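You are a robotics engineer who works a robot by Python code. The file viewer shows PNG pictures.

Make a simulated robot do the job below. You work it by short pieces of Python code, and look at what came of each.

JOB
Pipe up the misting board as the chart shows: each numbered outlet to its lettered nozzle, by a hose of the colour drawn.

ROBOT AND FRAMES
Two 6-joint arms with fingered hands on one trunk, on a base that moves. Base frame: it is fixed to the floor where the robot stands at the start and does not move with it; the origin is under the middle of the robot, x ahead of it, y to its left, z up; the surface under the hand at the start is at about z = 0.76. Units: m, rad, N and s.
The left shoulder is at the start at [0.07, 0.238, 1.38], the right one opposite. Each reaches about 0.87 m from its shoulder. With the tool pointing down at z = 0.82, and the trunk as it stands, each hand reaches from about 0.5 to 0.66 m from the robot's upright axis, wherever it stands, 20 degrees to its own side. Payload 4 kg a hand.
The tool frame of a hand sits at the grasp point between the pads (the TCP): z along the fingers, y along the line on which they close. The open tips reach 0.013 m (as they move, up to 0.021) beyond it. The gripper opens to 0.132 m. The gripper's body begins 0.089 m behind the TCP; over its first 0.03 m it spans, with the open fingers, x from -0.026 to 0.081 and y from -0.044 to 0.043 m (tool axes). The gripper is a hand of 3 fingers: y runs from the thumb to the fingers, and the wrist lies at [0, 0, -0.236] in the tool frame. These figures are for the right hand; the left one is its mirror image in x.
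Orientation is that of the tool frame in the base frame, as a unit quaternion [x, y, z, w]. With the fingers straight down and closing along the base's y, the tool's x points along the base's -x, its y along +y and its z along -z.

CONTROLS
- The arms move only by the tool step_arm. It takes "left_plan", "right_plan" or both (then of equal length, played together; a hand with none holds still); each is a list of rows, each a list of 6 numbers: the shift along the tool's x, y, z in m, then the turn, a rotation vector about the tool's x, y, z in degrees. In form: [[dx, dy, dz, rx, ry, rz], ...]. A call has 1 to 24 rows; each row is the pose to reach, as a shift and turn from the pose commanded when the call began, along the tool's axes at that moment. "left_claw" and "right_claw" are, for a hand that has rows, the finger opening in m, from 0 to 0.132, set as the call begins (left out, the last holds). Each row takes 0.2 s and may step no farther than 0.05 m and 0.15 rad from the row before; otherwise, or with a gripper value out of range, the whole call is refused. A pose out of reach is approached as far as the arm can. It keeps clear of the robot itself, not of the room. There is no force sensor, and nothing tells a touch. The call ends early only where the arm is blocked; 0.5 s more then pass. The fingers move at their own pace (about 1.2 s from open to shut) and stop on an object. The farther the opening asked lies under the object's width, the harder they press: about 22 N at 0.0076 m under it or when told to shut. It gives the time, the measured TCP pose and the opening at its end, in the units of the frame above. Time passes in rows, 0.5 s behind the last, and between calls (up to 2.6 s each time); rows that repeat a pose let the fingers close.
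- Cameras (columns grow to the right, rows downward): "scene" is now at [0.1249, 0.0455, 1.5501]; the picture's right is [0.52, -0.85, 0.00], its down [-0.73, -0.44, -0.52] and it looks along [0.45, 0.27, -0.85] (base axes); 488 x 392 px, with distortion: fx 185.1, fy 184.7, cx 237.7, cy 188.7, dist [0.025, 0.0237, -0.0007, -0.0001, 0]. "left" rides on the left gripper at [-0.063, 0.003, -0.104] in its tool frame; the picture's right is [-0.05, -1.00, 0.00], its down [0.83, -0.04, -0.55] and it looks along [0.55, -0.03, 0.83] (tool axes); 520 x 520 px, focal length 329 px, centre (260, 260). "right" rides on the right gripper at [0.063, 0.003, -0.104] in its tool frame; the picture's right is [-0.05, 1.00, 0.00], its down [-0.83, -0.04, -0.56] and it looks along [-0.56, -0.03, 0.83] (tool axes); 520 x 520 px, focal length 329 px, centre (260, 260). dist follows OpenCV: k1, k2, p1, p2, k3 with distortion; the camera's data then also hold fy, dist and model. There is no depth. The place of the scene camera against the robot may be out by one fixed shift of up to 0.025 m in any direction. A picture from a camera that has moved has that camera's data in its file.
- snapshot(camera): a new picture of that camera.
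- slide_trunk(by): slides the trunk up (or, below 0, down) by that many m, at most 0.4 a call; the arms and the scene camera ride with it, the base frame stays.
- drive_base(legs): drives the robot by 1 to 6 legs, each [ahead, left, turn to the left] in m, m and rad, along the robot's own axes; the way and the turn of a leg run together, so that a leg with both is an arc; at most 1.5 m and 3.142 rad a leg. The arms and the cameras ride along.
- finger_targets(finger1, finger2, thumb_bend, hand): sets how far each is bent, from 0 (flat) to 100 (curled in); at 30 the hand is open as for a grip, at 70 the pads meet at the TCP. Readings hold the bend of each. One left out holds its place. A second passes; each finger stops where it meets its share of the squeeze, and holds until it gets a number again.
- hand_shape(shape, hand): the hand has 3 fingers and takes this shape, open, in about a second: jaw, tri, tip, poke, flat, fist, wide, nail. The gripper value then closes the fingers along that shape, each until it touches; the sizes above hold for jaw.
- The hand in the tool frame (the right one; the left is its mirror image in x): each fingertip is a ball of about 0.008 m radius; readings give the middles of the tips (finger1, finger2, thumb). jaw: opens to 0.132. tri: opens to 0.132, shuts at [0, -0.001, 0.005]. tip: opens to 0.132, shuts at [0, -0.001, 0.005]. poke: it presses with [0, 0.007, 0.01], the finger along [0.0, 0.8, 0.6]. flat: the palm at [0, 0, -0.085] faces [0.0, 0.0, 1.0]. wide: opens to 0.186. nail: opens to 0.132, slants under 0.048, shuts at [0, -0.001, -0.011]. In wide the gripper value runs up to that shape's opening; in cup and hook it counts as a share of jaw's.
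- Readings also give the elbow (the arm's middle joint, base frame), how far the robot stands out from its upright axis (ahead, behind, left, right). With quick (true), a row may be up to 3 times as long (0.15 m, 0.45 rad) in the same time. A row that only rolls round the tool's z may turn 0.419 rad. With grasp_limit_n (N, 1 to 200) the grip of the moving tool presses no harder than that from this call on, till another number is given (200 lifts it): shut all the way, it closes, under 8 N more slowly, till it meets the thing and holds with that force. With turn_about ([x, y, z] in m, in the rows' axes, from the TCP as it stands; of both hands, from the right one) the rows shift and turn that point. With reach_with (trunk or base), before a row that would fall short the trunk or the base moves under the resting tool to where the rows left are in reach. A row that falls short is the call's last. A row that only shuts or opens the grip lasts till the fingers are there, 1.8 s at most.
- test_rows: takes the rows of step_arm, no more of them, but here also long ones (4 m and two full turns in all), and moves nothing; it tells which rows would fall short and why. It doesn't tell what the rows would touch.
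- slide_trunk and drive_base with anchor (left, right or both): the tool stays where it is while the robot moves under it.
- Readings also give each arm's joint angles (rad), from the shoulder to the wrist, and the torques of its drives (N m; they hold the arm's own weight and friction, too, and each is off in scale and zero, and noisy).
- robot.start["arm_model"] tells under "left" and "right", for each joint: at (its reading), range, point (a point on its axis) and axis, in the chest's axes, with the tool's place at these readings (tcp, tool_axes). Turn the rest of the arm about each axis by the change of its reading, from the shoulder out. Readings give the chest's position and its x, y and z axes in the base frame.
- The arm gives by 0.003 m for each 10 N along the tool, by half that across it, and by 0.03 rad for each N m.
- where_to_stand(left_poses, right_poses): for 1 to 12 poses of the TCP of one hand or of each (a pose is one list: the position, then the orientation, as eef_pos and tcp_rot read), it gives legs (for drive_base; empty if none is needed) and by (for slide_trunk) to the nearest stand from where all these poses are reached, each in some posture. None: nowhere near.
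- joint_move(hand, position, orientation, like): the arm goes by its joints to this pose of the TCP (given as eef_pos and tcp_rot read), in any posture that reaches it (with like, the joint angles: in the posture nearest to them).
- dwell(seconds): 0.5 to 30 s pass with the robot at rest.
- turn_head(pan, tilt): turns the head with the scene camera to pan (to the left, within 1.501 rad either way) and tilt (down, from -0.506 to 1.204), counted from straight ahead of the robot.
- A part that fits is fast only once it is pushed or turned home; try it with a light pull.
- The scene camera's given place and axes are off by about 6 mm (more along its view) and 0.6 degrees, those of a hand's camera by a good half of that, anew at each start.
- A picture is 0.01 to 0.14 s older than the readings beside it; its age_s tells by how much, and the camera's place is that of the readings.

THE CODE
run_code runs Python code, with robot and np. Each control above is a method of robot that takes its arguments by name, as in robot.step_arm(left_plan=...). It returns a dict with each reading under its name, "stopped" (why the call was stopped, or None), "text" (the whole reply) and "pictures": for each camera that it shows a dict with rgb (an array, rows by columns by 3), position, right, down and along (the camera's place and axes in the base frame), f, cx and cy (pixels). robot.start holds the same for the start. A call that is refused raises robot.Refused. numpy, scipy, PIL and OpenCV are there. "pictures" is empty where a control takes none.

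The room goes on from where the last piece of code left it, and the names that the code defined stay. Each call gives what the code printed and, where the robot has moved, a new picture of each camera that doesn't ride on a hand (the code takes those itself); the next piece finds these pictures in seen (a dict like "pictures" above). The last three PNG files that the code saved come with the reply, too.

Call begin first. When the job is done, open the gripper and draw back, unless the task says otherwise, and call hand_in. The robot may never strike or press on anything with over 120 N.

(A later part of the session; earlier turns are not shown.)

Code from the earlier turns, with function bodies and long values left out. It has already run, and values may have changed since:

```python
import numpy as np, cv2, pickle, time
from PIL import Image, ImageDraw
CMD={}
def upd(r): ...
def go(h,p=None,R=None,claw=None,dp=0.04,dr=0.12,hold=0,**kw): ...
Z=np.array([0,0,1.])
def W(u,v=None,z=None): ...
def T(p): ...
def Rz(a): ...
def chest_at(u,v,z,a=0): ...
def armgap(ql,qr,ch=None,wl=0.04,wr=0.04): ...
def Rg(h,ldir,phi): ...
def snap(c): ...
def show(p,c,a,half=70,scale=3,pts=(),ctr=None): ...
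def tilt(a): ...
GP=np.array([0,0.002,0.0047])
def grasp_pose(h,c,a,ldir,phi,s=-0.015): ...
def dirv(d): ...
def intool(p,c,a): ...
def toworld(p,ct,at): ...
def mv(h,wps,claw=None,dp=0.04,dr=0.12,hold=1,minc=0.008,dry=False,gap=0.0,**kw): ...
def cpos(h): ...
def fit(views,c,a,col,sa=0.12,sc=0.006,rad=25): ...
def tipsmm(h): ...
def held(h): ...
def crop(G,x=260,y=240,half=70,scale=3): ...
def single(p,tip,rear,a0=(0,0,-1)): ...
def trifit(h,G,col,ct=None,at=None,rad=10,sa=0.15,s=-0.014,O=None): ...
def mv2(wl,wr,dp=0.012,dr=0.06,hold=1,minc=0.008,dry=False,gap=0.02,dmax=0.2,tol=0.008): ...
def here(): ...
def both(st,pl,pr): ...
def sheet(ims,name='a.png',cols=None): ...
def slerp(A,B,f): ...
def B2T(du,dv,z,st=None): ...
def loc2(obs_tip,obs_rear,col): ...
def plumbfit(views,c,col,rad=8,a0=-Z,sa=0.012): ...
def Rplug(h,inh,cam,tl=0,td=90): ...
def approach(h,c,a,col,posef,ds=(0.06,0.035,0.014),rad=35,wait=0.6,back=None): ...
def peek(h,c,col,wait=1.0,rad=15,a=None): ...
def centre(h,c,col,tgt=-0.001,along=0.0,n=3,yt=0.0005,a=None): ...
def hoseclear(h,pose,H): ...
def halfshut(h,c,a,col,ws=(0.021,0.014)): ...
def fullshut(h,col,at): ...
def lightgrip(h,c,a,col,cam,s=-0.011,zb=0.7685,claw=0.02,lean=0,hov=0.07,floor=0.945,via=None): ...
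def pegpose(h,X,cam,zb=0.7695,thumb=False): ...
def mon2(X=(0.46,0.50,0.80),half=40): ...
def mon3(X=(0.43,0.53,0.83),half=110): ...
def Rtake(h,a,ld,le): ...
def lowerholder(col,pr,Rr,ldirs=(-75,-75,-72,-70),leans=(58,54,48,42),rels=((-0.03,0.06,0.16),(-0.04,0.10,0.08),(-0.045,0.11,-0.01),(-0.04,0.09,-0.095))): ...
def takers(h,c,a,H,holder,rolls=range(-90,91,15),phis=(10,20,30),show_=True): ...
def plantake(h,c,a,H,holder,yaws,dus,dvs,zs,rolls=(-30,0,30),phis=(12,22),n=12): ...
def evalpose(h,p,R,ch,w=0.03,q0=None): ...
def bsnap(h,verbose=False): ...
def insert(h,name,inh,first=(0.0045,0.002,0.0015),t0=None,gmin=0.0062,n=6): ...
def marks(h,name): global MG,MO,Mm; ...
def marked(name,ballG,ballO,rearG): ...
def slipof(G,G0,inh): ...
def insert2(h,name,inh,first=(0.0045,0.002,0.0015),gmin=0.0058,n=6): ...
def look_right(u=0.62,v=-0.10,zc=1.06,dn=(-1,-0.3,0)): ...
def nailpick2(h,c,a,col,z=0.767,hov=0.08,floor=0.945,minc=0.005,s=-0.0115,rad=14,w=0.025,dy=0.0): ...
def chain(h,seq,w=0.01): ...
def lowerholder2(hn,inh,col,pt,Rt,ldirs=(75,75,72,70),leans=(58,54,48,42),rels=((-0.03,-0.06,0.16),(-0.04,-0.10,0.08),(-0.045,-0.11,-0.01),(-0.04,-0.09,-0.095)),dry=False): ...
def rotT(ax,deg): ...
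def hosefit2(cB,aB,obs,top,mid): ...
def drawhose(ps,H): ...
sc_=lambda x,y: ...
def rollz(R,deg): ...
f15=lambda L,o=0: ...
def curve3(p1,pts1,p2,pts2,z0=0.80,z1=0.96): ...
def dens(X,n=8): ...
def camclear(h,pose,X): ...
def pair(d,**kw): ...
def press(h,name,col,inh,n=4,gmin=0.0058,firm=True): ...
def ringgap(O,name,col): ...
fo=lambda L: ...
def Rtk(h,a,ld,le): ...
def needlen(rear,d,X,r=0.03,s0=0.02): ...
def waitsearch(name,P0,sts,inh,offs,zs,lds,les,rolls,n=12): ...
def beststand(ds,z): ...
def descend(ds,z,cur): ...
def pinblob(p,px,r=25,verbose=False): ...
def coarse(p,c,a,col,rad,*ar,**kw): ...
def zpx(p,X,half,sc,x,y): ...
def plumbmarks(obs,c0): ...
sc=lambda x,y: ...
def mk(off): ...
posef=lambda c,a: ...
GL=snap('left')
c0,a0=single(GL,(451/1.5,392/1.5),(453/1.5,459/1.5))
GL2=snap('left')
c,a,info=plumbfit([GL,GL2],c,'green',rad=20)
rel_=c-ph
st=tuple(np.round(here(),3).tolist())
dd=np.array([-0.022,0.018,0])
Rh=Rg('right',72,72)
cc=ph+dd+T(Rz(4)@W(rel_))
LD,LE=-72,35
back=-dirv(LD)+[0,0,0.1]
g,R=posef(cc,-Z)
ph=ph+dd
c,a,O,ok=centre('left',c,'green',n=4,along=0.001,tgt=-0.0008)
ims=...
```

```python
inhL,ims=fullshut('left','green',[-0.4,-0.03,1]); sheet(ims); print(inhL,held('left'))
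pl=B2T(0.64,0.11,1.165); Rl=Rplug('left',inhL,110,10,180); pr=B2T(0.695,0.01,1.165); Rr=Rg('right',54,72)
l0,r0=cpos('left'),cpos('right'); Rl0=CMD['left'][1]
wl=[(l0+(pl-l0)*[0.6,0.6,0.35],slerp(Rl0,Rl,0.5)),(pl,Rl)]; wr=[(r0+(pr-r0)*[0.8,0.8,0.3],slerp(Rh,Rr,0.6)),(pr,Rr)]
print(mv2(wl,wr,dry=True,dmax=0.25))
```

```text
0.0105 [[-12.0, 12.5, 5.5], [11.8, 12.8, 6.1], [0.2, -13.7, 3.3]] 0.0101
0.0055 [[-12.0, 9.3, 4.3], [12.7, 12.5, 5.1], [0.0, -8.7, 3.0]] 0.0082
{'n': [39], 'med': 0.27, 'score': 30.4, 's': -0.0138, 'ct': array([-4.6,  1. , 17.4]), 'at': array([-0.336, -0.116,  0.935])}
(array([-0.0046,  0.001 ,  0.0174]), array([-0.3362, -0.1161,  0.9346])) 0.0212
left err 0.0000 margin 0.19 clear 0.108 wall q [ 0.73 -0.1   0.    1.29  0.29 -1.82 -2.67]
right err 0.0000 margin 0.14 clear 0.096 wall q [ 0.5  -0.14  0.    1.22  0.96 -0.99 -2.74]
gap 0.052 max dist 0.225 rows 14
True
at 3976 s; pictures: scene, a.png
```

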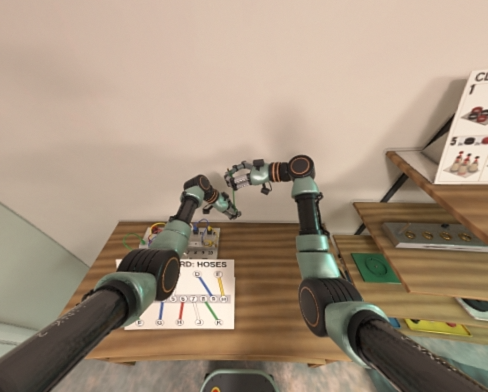

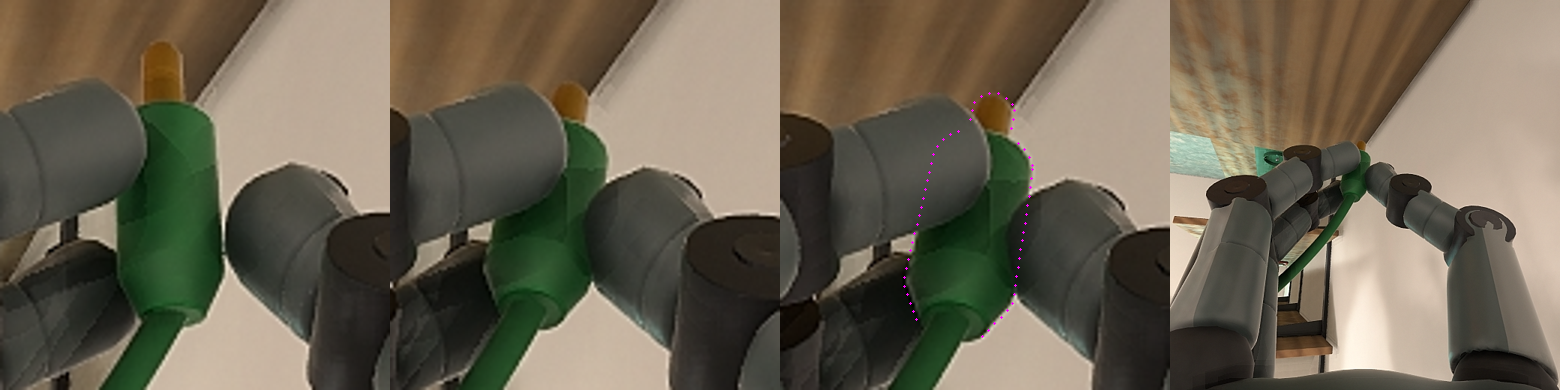

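```python
go('left',claw=0.014,hold=1,grasp_limit_n=20); go('left',claw=0.03,hold=3,grasp_limit_n=20); upd(robot.dwell(seconds=1.5))
c=np.array([0.7243,-0.0448,1.0211])
c,a,O,ok=centre('left',c,'green',n=4,along=0.0015,tgt=-0.0022); ims=[show(O,c,a,65,3)]
if ok:
    ims+=halfshut('left',c,a,'green'); inhL,im=fullshut('left','green',[-0.4,-0.03,1]); ims+=im
print(tipsmm('right'),held('left')); sheet(ims,cols=4)
```

```text
[ 0.7239 -0.0439  1.0215] off [-1.8  0.9 -0.4] across -1.6 along 0.7 [-0.6  0.   0.8] 82.7
0.021 [[-11.6, 18.5, 4.9], [11.9, 17.2, 5.2], [0.5, -19.2, 3.3]] across 0.2 along 1.4 y -0.4 [-0.63  0.    0.78] 87.7
0.014 [[-11.6, 14.8, 5.0], [12.5, 14.9, 5.0], [-0.3, -17.2, 3.7]] across 0.3 along 1.0 y -0.4 [-0.63  0.    0.78] 71.0
0.0105 [[-12.7, 13.2, 5.0], [12.1, 13.6, 5.9], [0.4, -15.2, 3.6]] 0.0122
0.0055 [[-12.6, 9.6, 4.7], [12.1, 11.7, 4.9], [0.2, -10.8, 3.0]] 0.0063
{'n': [45], 'med': 0.25, 'score': 38.4, 's': -0.0139, 'ct': array([-5.4,  0.7, 17.3]), 'at': array([-0.392, -0.096,  0.915])}
[[12.3, 11.7, -10.7], [-12.3, 12.3, -10.5], [-0.1, -15.0, -11.7]] 0.0225
at 3986 s; pictures: scene, a.png
```

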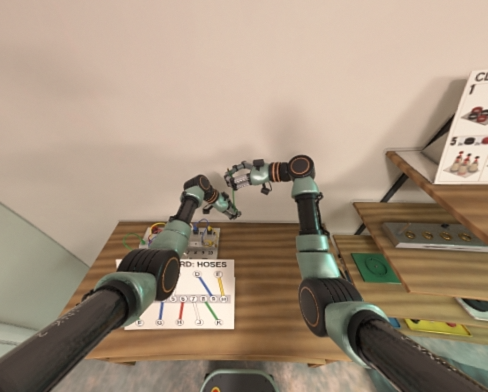

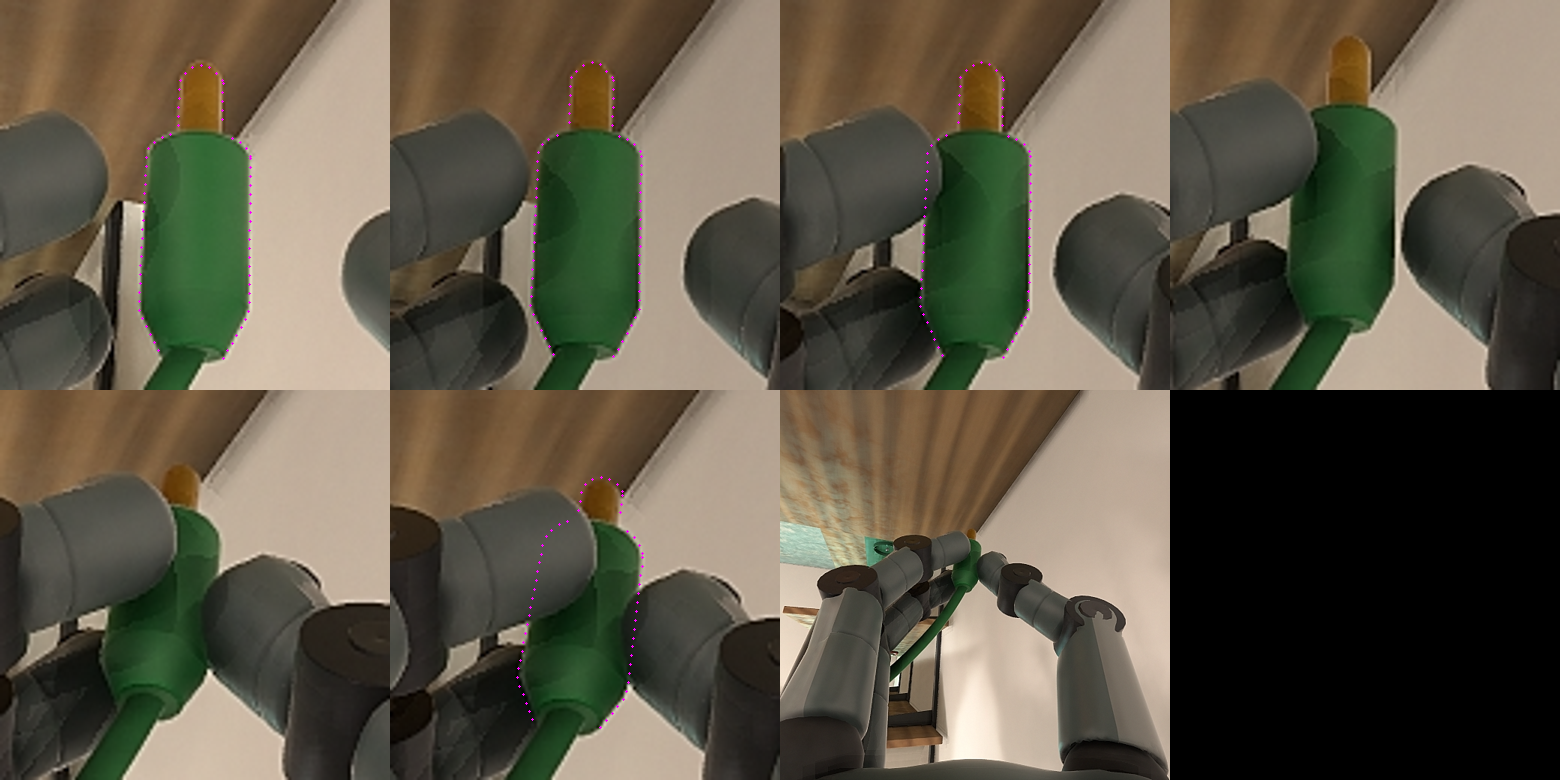

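```python
go('left',claw=0.014,hold=1,grasp_limit_n=20); go('left',claw=0.03,hold=3,grasp_limit_n=20)
R=CMD['left'][1]; nn=T(R@np.array([0.8,0,0.6])); mv('left',[(cpos('left')+nn*0.0014,None)],dp=0.002,hold=2)
c,a,O,e=peek('left',c,'green',wait=1.5); ims=[show(O,c,a,65,3)]
ims+=halfshut('left',c,a,'green'); inhL,im=fullshut('left','green',[-0.4,-0.03,1]); ims+=im
print(tipsmm('right'),held('left')); sheet(ims,cols=4)
```

```text
[ 0.7249 -0.0433  1.0221] off [-1.9 -0.3 -1.8] across -2.6 along -0.3 [-0.6  0.   0.8] 87.6
0.021 [[-11.4, 18.1, 4.8], [12.1, 17.5, 5.1], [0.4, -20.2, 4.4]] across 0.2 along 1.2 y 0.0 [-0.63 -0.    0.77] 88.8
0.014 [[-11.6, 14.6, 5.3], [12.1, 14.4, 5.7], [0.0, -15.6, 3.4]] across 0.3 along 1.3 y -0.8 [-0.63  0.    0.78] 71.3
0.0105 [[-12.0, 10.6, 4.2], [12.1, 11.5, 4.4], [0.3, -11.8, 3.0]] 0.0099
0.0055 [[-11.7, 9.6, 3.9], [12.1, 11.1, 5.2], [0.4, -11.3, 2.9]] 0.0074
{'n': [40], 'med': 0.29, 'score': 31.4, 's': -0.0149, 'ct': array([-4.4,  0.9, 18.7]), 'at': array([-0.302, -0.072,  0.95 ])}
[[12.1, 11.3, -10.8], [-12.3, 12.3, -10.5], [-0.1, -15.0, -11.7]] 0.0224
at 3997 s; pictures: scene, a.png
```

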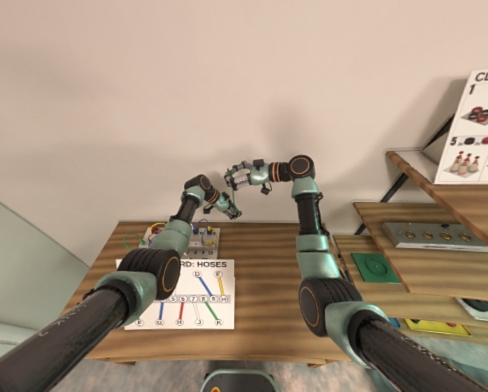

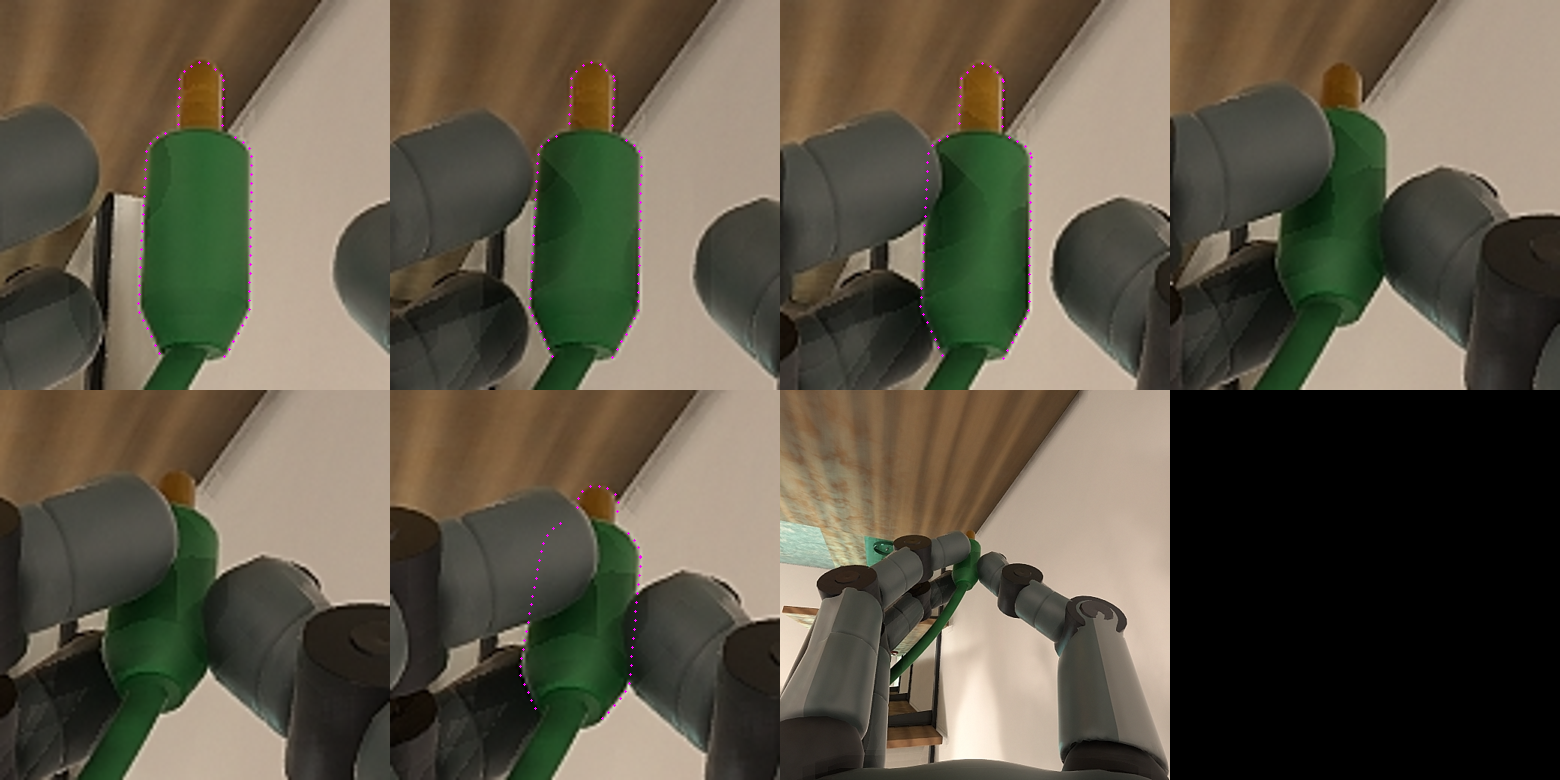

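```python
Rl=Rplug('left',inhL,110,10,180); l0,r0=cpos('left'),cpos('right'); Rl0=CMD['left'][1]
wl=[(l0+(pl-l0)*[0.6,0.6,0.35],slerp(Rl0,Rl,0.5)),(pl,Rl)]; wr=[(r0+(pr-r0)*[0.8,0.8,0.3],slerp(Rh,Rr,0.6)),(pr,Rr)]
if mv2(wl,wr,dry=True,dmax=0.25):
    ims=[]
    for a_,b_ in zip(wl,wr):
        mv2([a_],[b_],dp=0.008,dr=0.05,hold=1,dmax=0.25); GL=snap('left'); info=trifit('left',GL,'green',*inhL,rad=0)[2]; print(info,tipsmm('left'),held('right'))
        ims+=[Image.fromarray(GL['rgb']),Image.fromarray(snap('right')['rgb']),crop(snap('scene'),230,200,40,6.5)]
    sheet(ims,cols=3)
```

```text
left err 0.0000 margin 0.19 clear 0.108 wall q [ 0.71 -0.13  0.    1.33  0.21 -1.81 -2.68]
right err 0.0000 margin 0.14 clear 0.096 wall q [ 0.5  -0.14  0.    1.22  0.96 -0.99 -2.74]
gap 0.049 max dist 0.228 rows 15
{'n': [44], 'med': 0.37, 'score': 31.4, 's': -0.0151, 'ct': array([-4.2,  1.4, 19. ]), 'at': array([-0.281, -0.024,  0.959])} [[-12.0, 9.6, 5.3], [12.1, 11.1, 5.2], [0.7, -12.6, 4.2]] 0.027299999999999998
{'n': [34], 'med': 0.37, 'score': 24.2, 's': -0.0151, 'ct': array([-4.6,  1.7, 18.8]), 'at': array([-0.308, -0.02 ,  0.951])} [[-12.0, 9.6, 5.3], [11.2, 10.9, 6.3], [0.3, -11.1, 5.3]] 0.027299999999999998
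at 4004 s; pictures: scene, a.png
```

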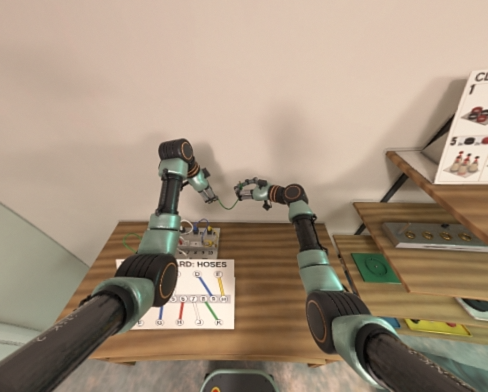

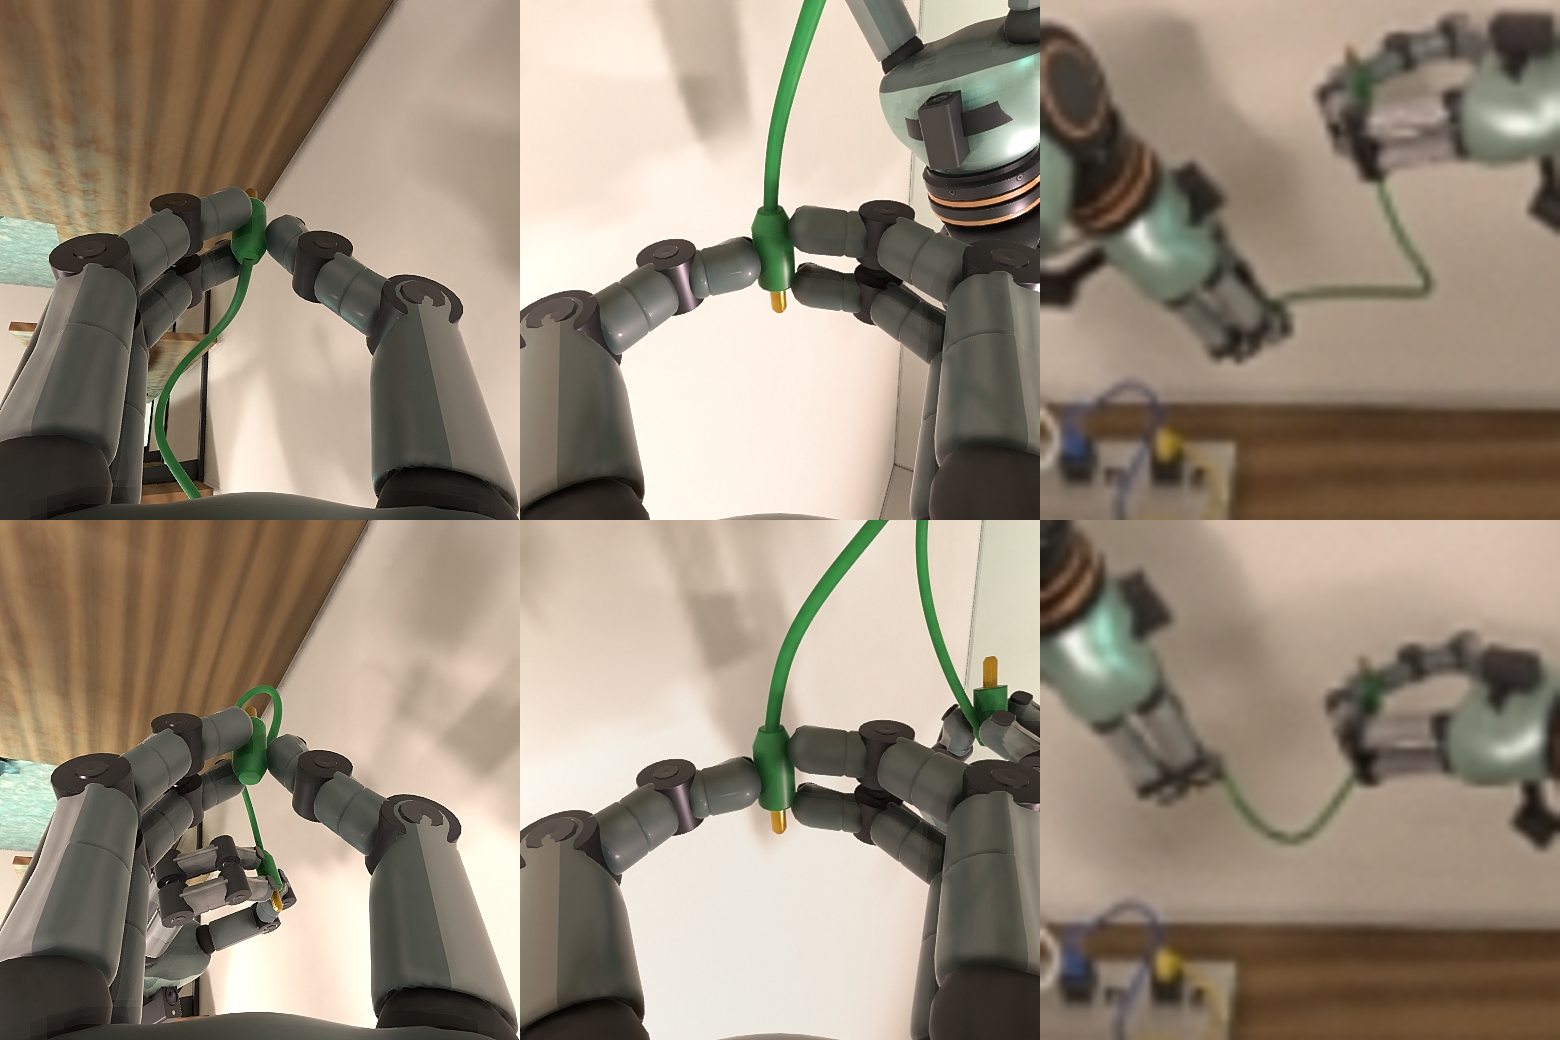

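```python
go('right',claw=0.055,hold=3,grasp_limit_n=20); G0=snap('right'); print(tipsmm('left'))
RT_=Rg('right',58,50); mv('right',[(cpos('right')+[-0.02,-0.05,0.0],None),(pl+[-0.04,-0.15,-0.14],RT_)],dp=0.015,dr=0.06,hold=0)
upd(robot.hand_shape(shape='jaw',hand='right')); go('right',claw=0.05,hold=2); upd(robot.dwell(seconds=2.5))
GL=snap('left'); GR=snap('right'); P=snap('scene'); print(trifit('left',GL,'green',*inhL,rad=0)[2],tipsmm('left')); sheet([Image.fromarray(GL['rgb']),Image.fromarray(GR['rgb']),crop(P,225,212,40,6.5)],cols=3)
```

```text
[[-12.0, 9.6, 5.3], [11.2, 10.9, 6.3], [0.3, -11.1, 5.3]]
{'n': [37], 'med': 0.4, 'score': 24.2, 's': -0.0151, 'ct': array([-4.7,  1.7, 18.9]), 'at': array([-0.313, -0.023,  0.949])} [[-12.0, 9.6, 5.3], [11.2, 10.9, 6.3], [0.3, -11.1, 5.3]]
at 4018 s; pictures: scene, a.png
```

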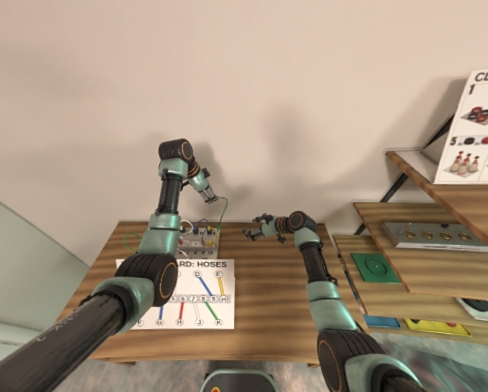

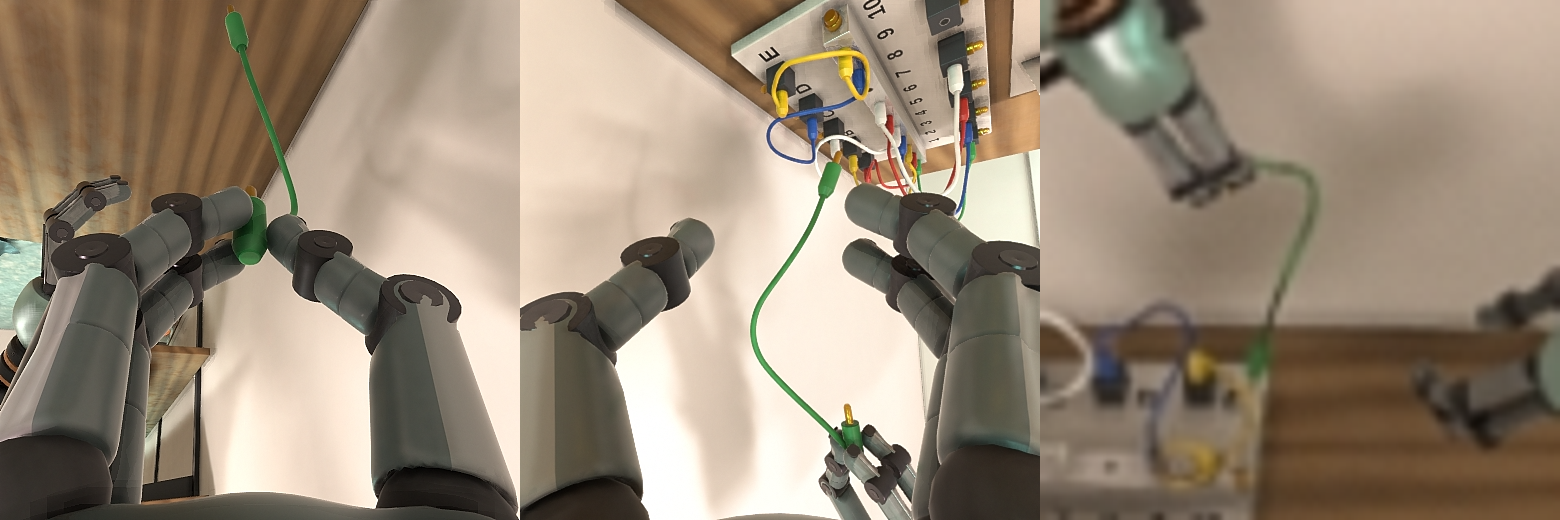

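```python
inhL=intool(GL,*trifit('left',GL,'green',*inhL,rad=0)[:2]); cA,aA=toworld(GL,*inhL); top=cA-0.028*aA
cB,aB,i=loc2([(GL,229,6),(GR,319.5,152)],[(GL,241,50),(GR,304.5,195)],'green'); print(cB,cB-pl,aB,tilt(aB),i['score'])
sc=lambda x,y:(185+(x-1040)/6.5-0.5,172+y/6.5-0.5)
HB=hosefit2(cB,aB,[(GL,[(248,70),(262,105),(280,150),(292,190),(295,210)]),(GR,[(296,215),(275,250),(245,293),(233,330),(245,365),(280,402),(315,436)]),(P,[sc(1270,330),sc(1285,275),sc(1305,230),sc(1315,195),sc(1300,170),sc(1265,162)])],top,[pl+[0.03,-0.03,-0.12],pl+[0.06,-0.05,-0.07],pl+[0.03,-0.03,-0.02]])
print((HB[::3]-pl).round(3)); sheet(drawhose([GL,GR],HB)+[show(GL,cB,aB,50,5),show(GR,cB,aB,50,5)],cols=2)
for ld in (40,50,60,70,80):
    print(ld,[(le,round(float(hoseclear('right',(cB-0.014*aB-T(Rtk('right',aB,ld,le)@GP),Rtk('right',aB,ld,le)),HB))*1000)) for le in (18,25,32)])
ch=chest_at(*here()[:3],np.radians(here()[3])); rel_=cB-pl
for du in (0.668,0.70):
  for z in (1.24,1.28):
    for dv in (0.06,0.035,0.01):
      p2=B2T(du,dv,z); H=[]
      for R_ in (Rl,Rg('left',-70,31)):
        r=evalpose('left',p2,R_,ch,0.01); H.append(None if r is None else round(float(r[1]),2))
      Tk=[]
      for ld,le in ((50,29),(60,30),(70,32)):
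        R=Rtk('right',aB,ld,le); r=evalpose('right',p2+rel_-0.014*aB-T(R@GP),R,ch,0.03); Tk.append(None if r is None else round(float(r[1]),2))
      print((du,dv,z),H,Tk)
print(T(Rl[:,2]),T(Rg('left',-70,31)[:,2]))
```

```text
[0.7016 0.0449 0.9399] [-0.0008 -0.0039 -0.2251] [-0.3045  0.2548 -0.9178] (np.float64(23.4), np.float64(140.0)) 79.7
hose res [1.  0.6 1.2 0.9 1.4 0.7 0.6 0.7 0.7 3.1 1.1 0.4 1.1 0.3 0.6 3.4 4.6 3.9] len 0.2616997857460417
[[ 0.008 -0.011 -0.199]
 [ 0.014 -0.015 -0.184]
 [ 0.022 -0.022 -0.167]
 [ 0.032 -0.03  -0.149]
 [ 0.041 -0.039 -0.131]
 [ 0.049 -0.046 -0.113]
 [ 0.054 -0.051 -0.096]
 [ 0.057 -0.051 -0.08 ]
 [ 0.056 -0.045 -0.065]
 [ 0.05  -0.033 -0.049]
 [ 0.036 -0.019 -0.031]
 [ 0.015 -0.006 -0.01 ]]
40 [(18, 0), (25, 9), (32, 8)]
50 [(18, -2), (25, 9), (32, 8)]
60 [(18, -3), (25, 8), (32, 8)]
70 [(18, -3), (25, 5), (32, 8)]
80 [(18, -3), (25, 4), (32, 8)]
(0.668, 0.06, 1.24) [0.15, 0.2] [None, None, None]
(0.668, 0.035, 1.24) [0.13, 0.21] [None, None, None]
(0.668, 0.01, 1.24) [0.08, 0.17] [None, None, None]
(0.668, 0.06, 1.28) [0.08, 0.13] [None, None, None]
(0.668, 0.035, 1.28) [0.11, 0.15] [None, None, None]
(0.668, 0.01, 1.28) [0.08, 0.17] [None, None, None]
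(0.7, 0.06, 1.24) [0.21, 0.29] [None, None, None]
(0.7, 0.035, 1.24) [0.16, 0.24] [None, None, None]
(0.7, 0.01, 1.24) [0.12, 0.2] [None, None, None]
(0.7, 0.06, 1.28) [0.2, 0.24] [None, None, None]
(0.7, 0.035, 1.28) [0.16, 0.24] [None, None, None]
(0.7, 0.01, 1.28) [0.12, 0.19] [None, None, None]
[ 0.1998 -0.3087 -0.9299] [ 0.1762 -0.484  -0.8572]
at 4018 s; pictures: a.png
```

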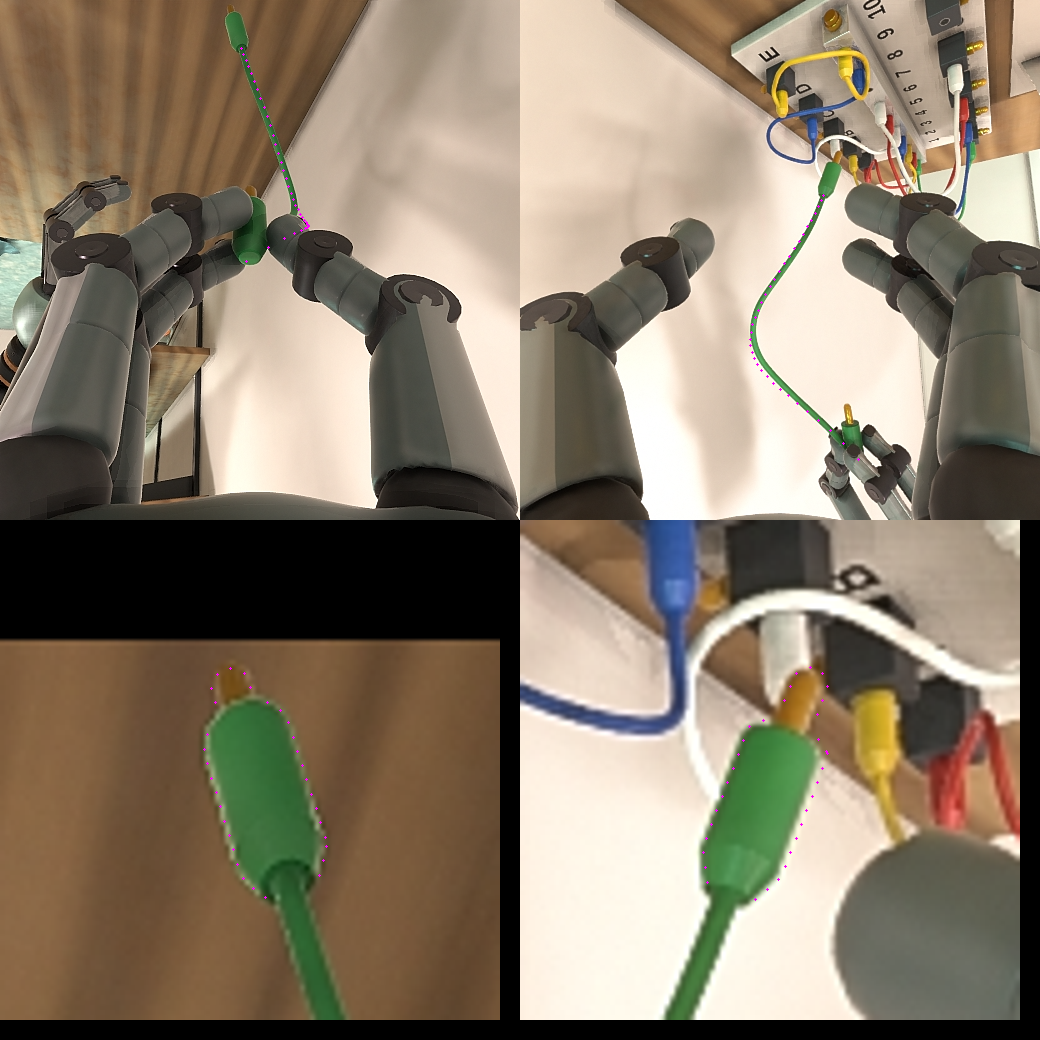

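```python
out=[]
HC={(ld,le):float(hoseclear('right',(cB-0.014*aB-T(Rtk('right',aB,ld,le)@GP),Rtk('right',aB,ld,le)),HB)) for ld in (10,20,30,40,50) for le in (24,30)}; print({k:round(v*1000) for k,v in HC.items()})
for du in (0.62,0.645,0.67,0.695):
  for z in (1.20,1.24,1.28):
    for dv in (0.06,0.035,0.01):
      p2=B2T(du,dv,z); rl=evalpose('left',p2,Rg('left',-70,36),ch,0.01)
      if rl is None or rl[1]<0.1: continue
      for (ld,le),hc in HC.items():
        if hc<0.005: continue
        R=Rtk('right',aB,ld,le); r=evalpose('right',p2+rel_-0.014*aB-T(R@GP),R,ch,0.03)
        if r is not None and r[1]>0.1: out.append((round(float(min(r[1],rl[1],r[0][3]-0.4)),2),(du,dv,z),(ld,le),round(float(rl[1]),2),round(float(r[1]),2),round(float(r[2]),3),round(float(armgap(rl[0],r[0],ch,0.01,0.04)),3),r[0].round(2).tolist()))
out.sort(key=lambda x:-x[0]); print(len(out))
for x in out[:16]: print(x)
```

```text
{(10, 24): 9, (10, 30): 8, (20, 24): 9, (20, 30): 8, (30, 24): 9, (30, 30): 8, (40, 24): 9, (40, 30): 8, (50, 24): 8, (50, 30): 8}
66
(0.18, (0.67, 0.01, 1.28), (30, 30), 0.2, 0.18, 0.118, 0.04, [0.87, -0.21, 0.0, 0.69, 0.34, -1.33, -1.89])
(0.16, (0.645, 0.035, 1.24), (40, 30), 0.19, 0.16, 0.133, 0.053, [0.84, -0.22, 0.0, 0.58, 0.43, -1.24, -2.11])
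(0.16, (0.645, 0.01, 1.24), (40, 30), 0.16, 0.19, 0.133, 0.053, [0.8, -0.18, 0.0, 0.65, 0.45, -1.29, -2.13])
(0.15, (0.645, 0.01, 1.28), (30, 24), 0.15, 0.16, 0.137, 0.027, [0.86, -0.23, 0.0, 0.72, 0.29, -1.45, -1.86])
(0.15, (0.645, 0.01, 1.28), (40, 24), 0.15, 0.19, 0.129, 0.04, [0.91, -0.2, 0.0, 0.62, 0.39, -1.43, -2.06])
(0.15, (0.645, 0.01, 1.28), (40, 30), 0.15, 0.18, 0.133, 0.054, [0.77, -0.2, 0.0, 0.83, 0.42, -1.42, -2.06])
(0.15, (0.645, 0.01, 1.28), (50, 30), 0.15, 0.23, 0.124, 0.067, [0.85, -0.16, 0.0, 0.68, 0.53, -1.41, -2.27])
(0.15, (0.67, 0.01, 1.24), (20, 30), 0.19, 0.15, 0.128, 0.026, [0.87, -0.24, 0.0, 0.57, 0.24, -1.19, -1.73])
(0.14, (0.62, 0.035, 1.2), (40, 30), 0.16, 0.14, 0.112, 0.053, [0.73, -0.23, 0.0, 0.64, 0.42, -1.2, -2.14])
(0.14, (0.645, 0.01, 1.2), (30, 30), 0.15, 0.17, 0.137, 0.039, [0.8, -0.21, 0.0, 0.54, 0.36, -1.14, -1.98])
(0.14, (0.645, 0.01, 1.24), (20, 24), 0.16, 0.14, 0.143, 0.014, [0.86, -0.25, 0.0, 0.6, 0.21, -1.32, -1.71])
(0.14, (0.645, 0.01, 1.24), (30, 30), 0.16, 0.14, 0.143, 0.04, [0.74, -0.22, 0.0, 0.77, 0.32, -1.3, -1.91])
(0.14, (0.67, 0.035, 1.28), (30, 30), 0.2, 0.14, 0.118, 0.04, [0.9, -0.25, 0.0, 0.61, 0.32, -1.28, -1.87])
(0.14, (0.67, 0.01, 1.28), (40, 30), 0.2, 0.22, 0.108, 0.053, [0.94, -0.18, 0.0, 0.54, 0.47, -1.3, -2.11])
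(0.13, (0.62, 0.035, 1.24), (40, 24), 0.13, 0.13, 0.129, 0.04, [0.81, -0.25, 0.0, 0.65, 0.34, -1.37, -2.06])
(0.13, (0.62, 0.035, 1.24), (50, 30), 0.13, 0.16, 0.122, 0.067, [0.75, -0.21, 0.0, 0.71, 0.49, -1.34, -2.28])
at 4018 s; pictures: none, as the robot has not moved
```

```python
pl=B2T(0.645,0.01,1.27); Rl=Rg('left',-70,36); cc=pl+rel_
RT_=Rtk('right',aB,46,30); g=cc-0.014*aB-T(RT_@GP); cam=T(RT_[:,0]); back=cam*0.6-T(RT_[:,2])*0.8; print(back,g+0.10*back)
both(tuple(np.round(here(),3).tolist()),(pl,Rl),(g,RT_))
mv('right',[(g+0.10*back,RT_)],dp=0.015,dr=0.08,hold=0,claw=0.04)
mv('left',[(cpos('left')+[0.005,-0.03,0.06],slerp(CMD['left'][1],Rl,0.6)),(pl,Rl)],dp=0.004,dr=0.03,hold=2); upd(robot.dwell(seconds=3.0))
GL=snap('left'); GR=snap('right'); print(trifit('left',GL,'green',*inhL,rad=0)[2],tipsmm('left')); c,a,info=fit([GR],cc,aB,'green',rad=50,sa=0.25,sc=0.02); print(c-pl,tilt(a),info['score'])
mv('right',[(cpos('right')+[0.012,-0.008,0.025],None)],dp=0.015,hold=3); upd(robot.dwell(seconds=0.8)); GR2=snap('right')
cB,aB,info=fit([GR,GR2],c,a,'green',rad=20,sa=0.3,sc=0.02); print(cB,cB-pl,aB,tilt(aB),info['score'])
sheet([Image.fromarray(GL['rgb']),Image.fromarray(GR['rgb']),Image.fromarray(GR2['rgb']),show(GR,cB,aB,52,5),show(GR2,cB,aB,52,5),crop(snap('scene'),240,200,40,6.5)],cols=3)
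```

```text
[-0.5151 -0.7651  0.3865] [ 0.6601 -0.1392  1.0994]
(0.062, -0.061, 1.485, -0.057) True L ([0.86, -0.22, 0.0, 1.32, 0.41, -1.84, -2.46], 0.16, 0.127, 'wall') R ([0.82, -0.17, 0.0, 0.7, 0.5, -1.38, -2.2], 0.21, 0.13, 'wall') gap 0.062 d 0.21
{'n': [37], 'med': 0.23, 'score': 29.9, 's': -0.0157, 'ct': array([-4.7,  1.9, 19.5]), 'at': array([-0.302,  0.013,  0.953])} [[-12.0, 9.6, 5.3], [11.2, 10.9, 6.3], [0.3, -11.1, 5.3]]
[ 0.0057 -0.0116 -0.2207] (np.float64(23.6), np.float64(156.0)) 57.6
[ 0.7111 -0.0656  1.051 ] [ 0.0038 -0.0144 -0.219 ] [-0.3439  0.1883 -0.92  ] (np.float64(23.1), np.float64(151.0)) 107.2
at 4034 s; pictures: scene, a.png
```

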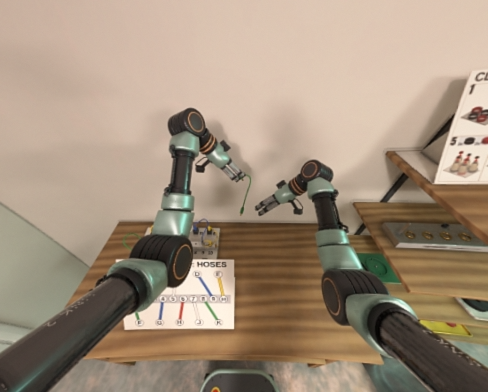

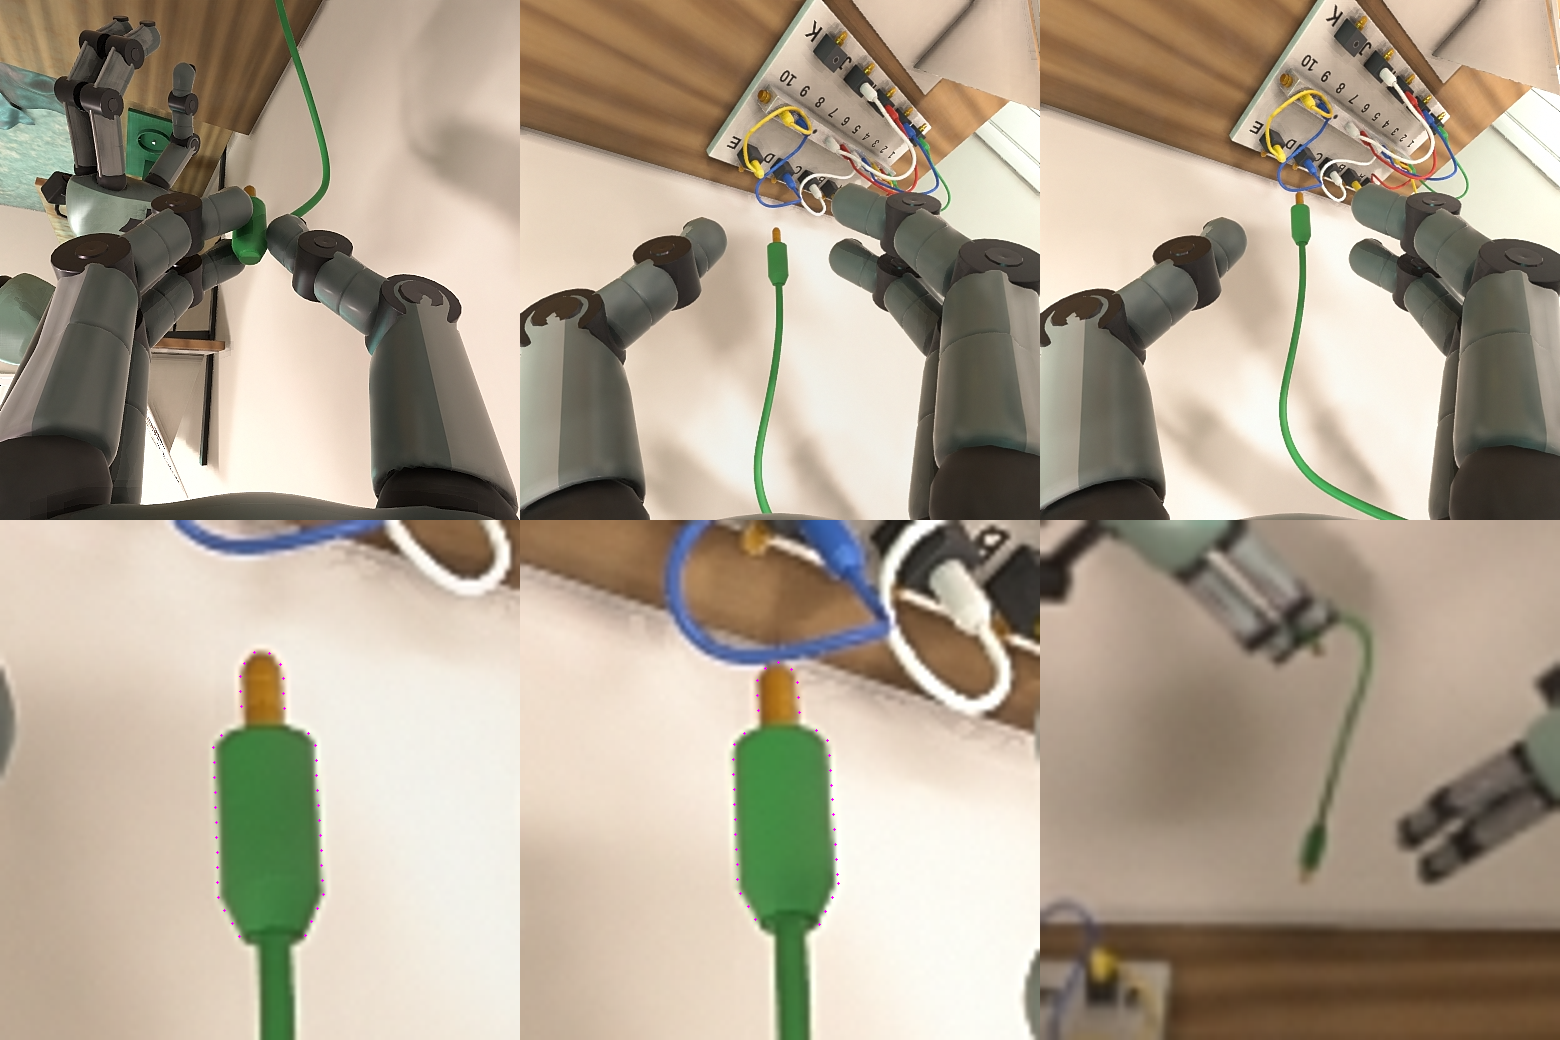

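```python
upd(robot.dwell(seconds=1.5)); RT_=Rtk('right',aB,44,29); posef=lambda c,a:(c-0.014*a-T(RT_@GP),RT_); cam=T(RT_[:,0]); back=cam*0.6-T(RT_[:,2])*0.8; PLUMB=False
both(tuple(np.round(here(),3).tolist()),(pl,Rl),posef(cB,aB))
c,a,views,ims=approach('right',cB,aB,'green',posef,back=back,ds=(0.055,0.03,0.012),rad=25)
c,a,O,ok=centre('right',c,'green',n=4,along=0.0005,tgt=-0.0006,a=a); ims+=[show(O,c,a,65,3)]
if ok: ims+=halfshut('right',c,a,'green')
sheet(ims+[Image.fromarray(O['rgb']).resize((390,390))],cols=4)
```

```text
(0.062, -0.061, 1.486, -0.057) True L ([0.85, -0.22, 0.0, 1.32, 0.41, -1.84, -2.46], 0.16, 0.127, 'wall') R ([0.92, -0.18, 0.0, 0.57, 0.42, -1.4, -2.15], 0.22, 0.124, 'wall') gap 0.052 d 0.204
d 0.055 [ 0.7118 -0.0626  1.05  ] [-0.34  0.18 -0.92] 62.7 in tool [-35.8   1.   48.8] [ 0.49 -0.01  0.87]
d 0.03 [ 0.7109 -0.0632  1.0503] [-0.36  0.17 -0.92] 68.1 in tool [-17.6  -0.2  23.1] [ 0.51 -0.    0.86]
d 0.012 [ 0.7122 -0.0634  1.0501] [-0.37  0.16 -0.91] 79.0 in tool [-7.1 -0.1  9.4] [ 0.52 -0.    0.85]
[ 0.7126 -0.0628  1.0496] off [-7.8 -0.  10.3] across -12.0 along 4.6 [ 0.53 -0.    0.85] 75.1
[ 0.7116 -0.0641  1.0509] off [ 1.3  0.9 -0.7] across 1.5 along 0.1 [ 0.51 -0.    0.86] 82.5
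0.021 [[11.7, 17.0, 4.9], [-11.7, 17.8, 5.2], [0.5, -19.1, 3.1]] across 1.7 along -0.3 y 0.2 [ 0.5  -0.01  0.86] 77.5
0.014 [[12.3, 14.2, 5.8], [-11.8, 11.6, 3.4], [0.0, -12.7, 2.5]] across 0.1 along 0.8 y -0.2 [ 0.51 -0.05  0.86] 50.6
at 4047 s; pictures: scene, a.png
```

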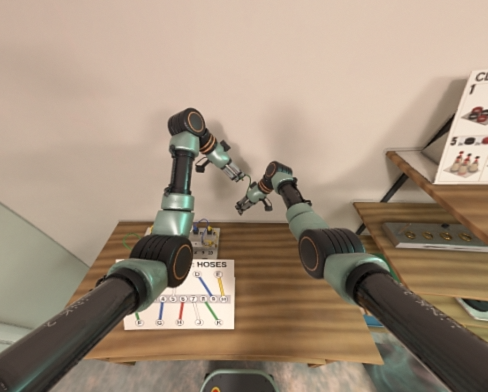

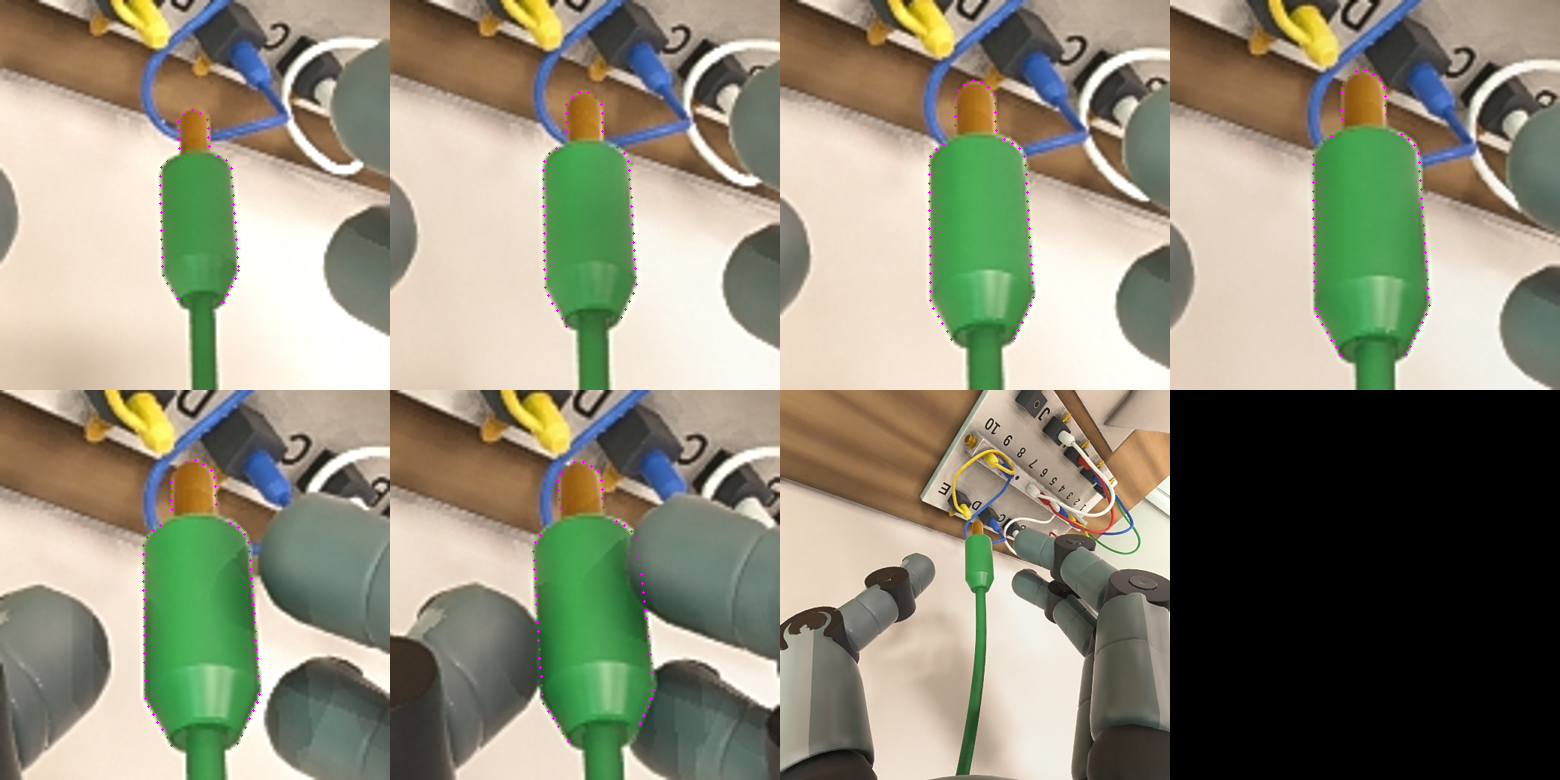

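```python
inhR,ims=fullshut('right','green',[0.45,-0.08,1]); sheet(ims); tp=tipsmm('right'); print(tp)
```

```text
0.0105 [[12.3, 14.2, 5.8], [-12.1, 10.7, 5.1], [0.0, -12.7, 2.5]] 0.0107
0.0055 [[12.2, 13.3, 5.3], [-11.8, 5.8, 3.7], [0.7, -8.8, 3.7]] 0.0079
{'n': [44], 'med': 0.38, 'score': 31.1, 's': -0.0146, 'ct': array([ 6. ,  1.3, 17.9]), 'at': array([ 0.41 , -0.205,  0.889])}
[[12.2, 13.3, 5.3], [-11.8, 5.8, 3.7], [0.7, -8.8, 3.7]]
at 4049 s; pictures: scene, a.png
```

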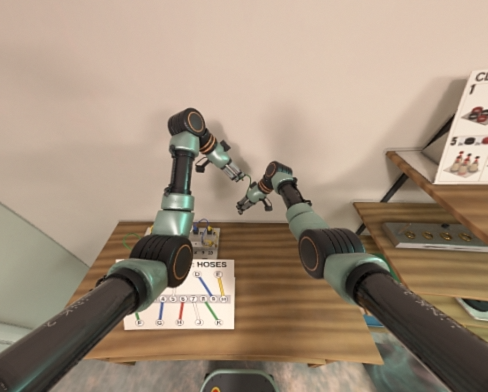

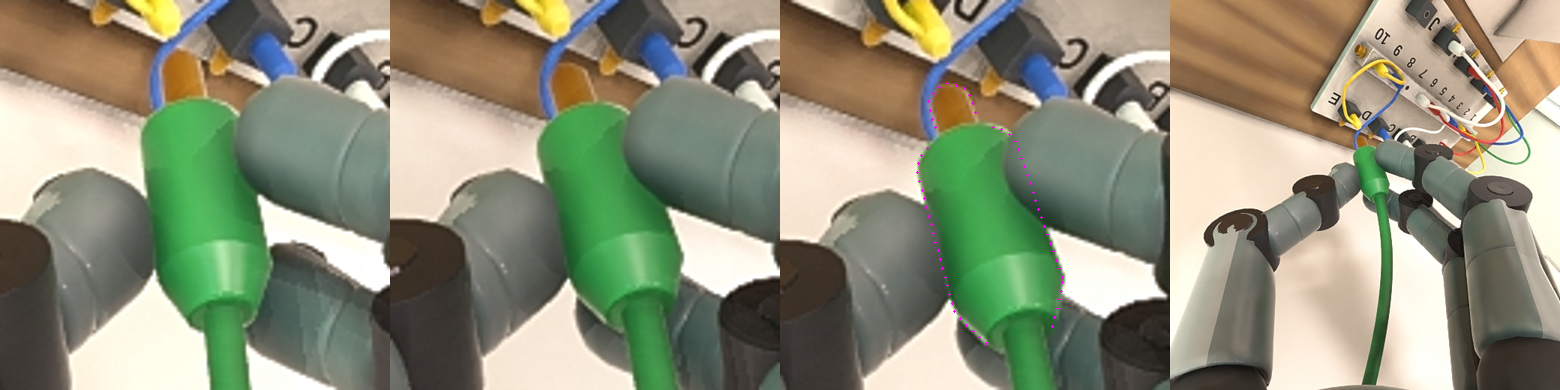

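```python
go('right',claw=0.014,hold=1,grasp_limit_n=20); go('right',claw=0.032,hold=3,grasp_limit_n=20)
R=CMD['right'][1]; nn=T(R@np.array([0.86,0,-0.5])); mv('right',[(cpos('right')+nn*0.0022,None)],dp=0.002,hold=2)
c,a,O,e=peek('right',c,'green',wait=1.5,a=a); ims=[show(O,c,a,65,3)]
ims+=halfshut('right',c,a,'green'); inhR,im=fullshut('right','green',[0.42,-0.05,1]); ims+=im
print(tipsmm('left'),held('right')); sheet(ims,cols=4)
```

```text
[ 0.7125 -0.0638  1.0497] off [-0.8 -0.   1.2] across -1.3 along 0.6 [ 0.51 -0.01  0.86] 79.0
0.021 [[11.9, 19.4, 6.0], [-12.0, 18.6, 6.3], [-0.3, -19.8, 3.9]] across -0.5 along 0.3 y 0.0 [ 0.51 -0.    0.86] 77.5
0.014 [[11.4, 13.2, 5.8], [-12.5, 12.0, 3.9], [-0.3, -13.6, 3.0]] across -2.1 along 1.1 y 0.7 [ 0.48 -0.07  0.88] 53.1
0.0105 [[11.8, 11.7, 5.2], [-12.0, 11.2, 4.9], [0.7, -13.1, 3.8]] 0.0077
0.0055 [[11.6, 10.5, 4.9], [-12.3, 9.1, 4.3], [-0.3, -10.6, 4.4]] 0.008
{'n': [46], 'med': 0.2, 'score': 38.3, 's': -0.0139, 'ct': array([ 4.9,  1.5, 17.7]), 'at': array([ 0.351, -0.112,  0.929])}
[[-12.0, 9.6, 5.3], [11.2, 10.9, 6.3], [0.3, -11.1, 5.3]] 0.0211
at 4059 s; pictures: scene, a.png
```

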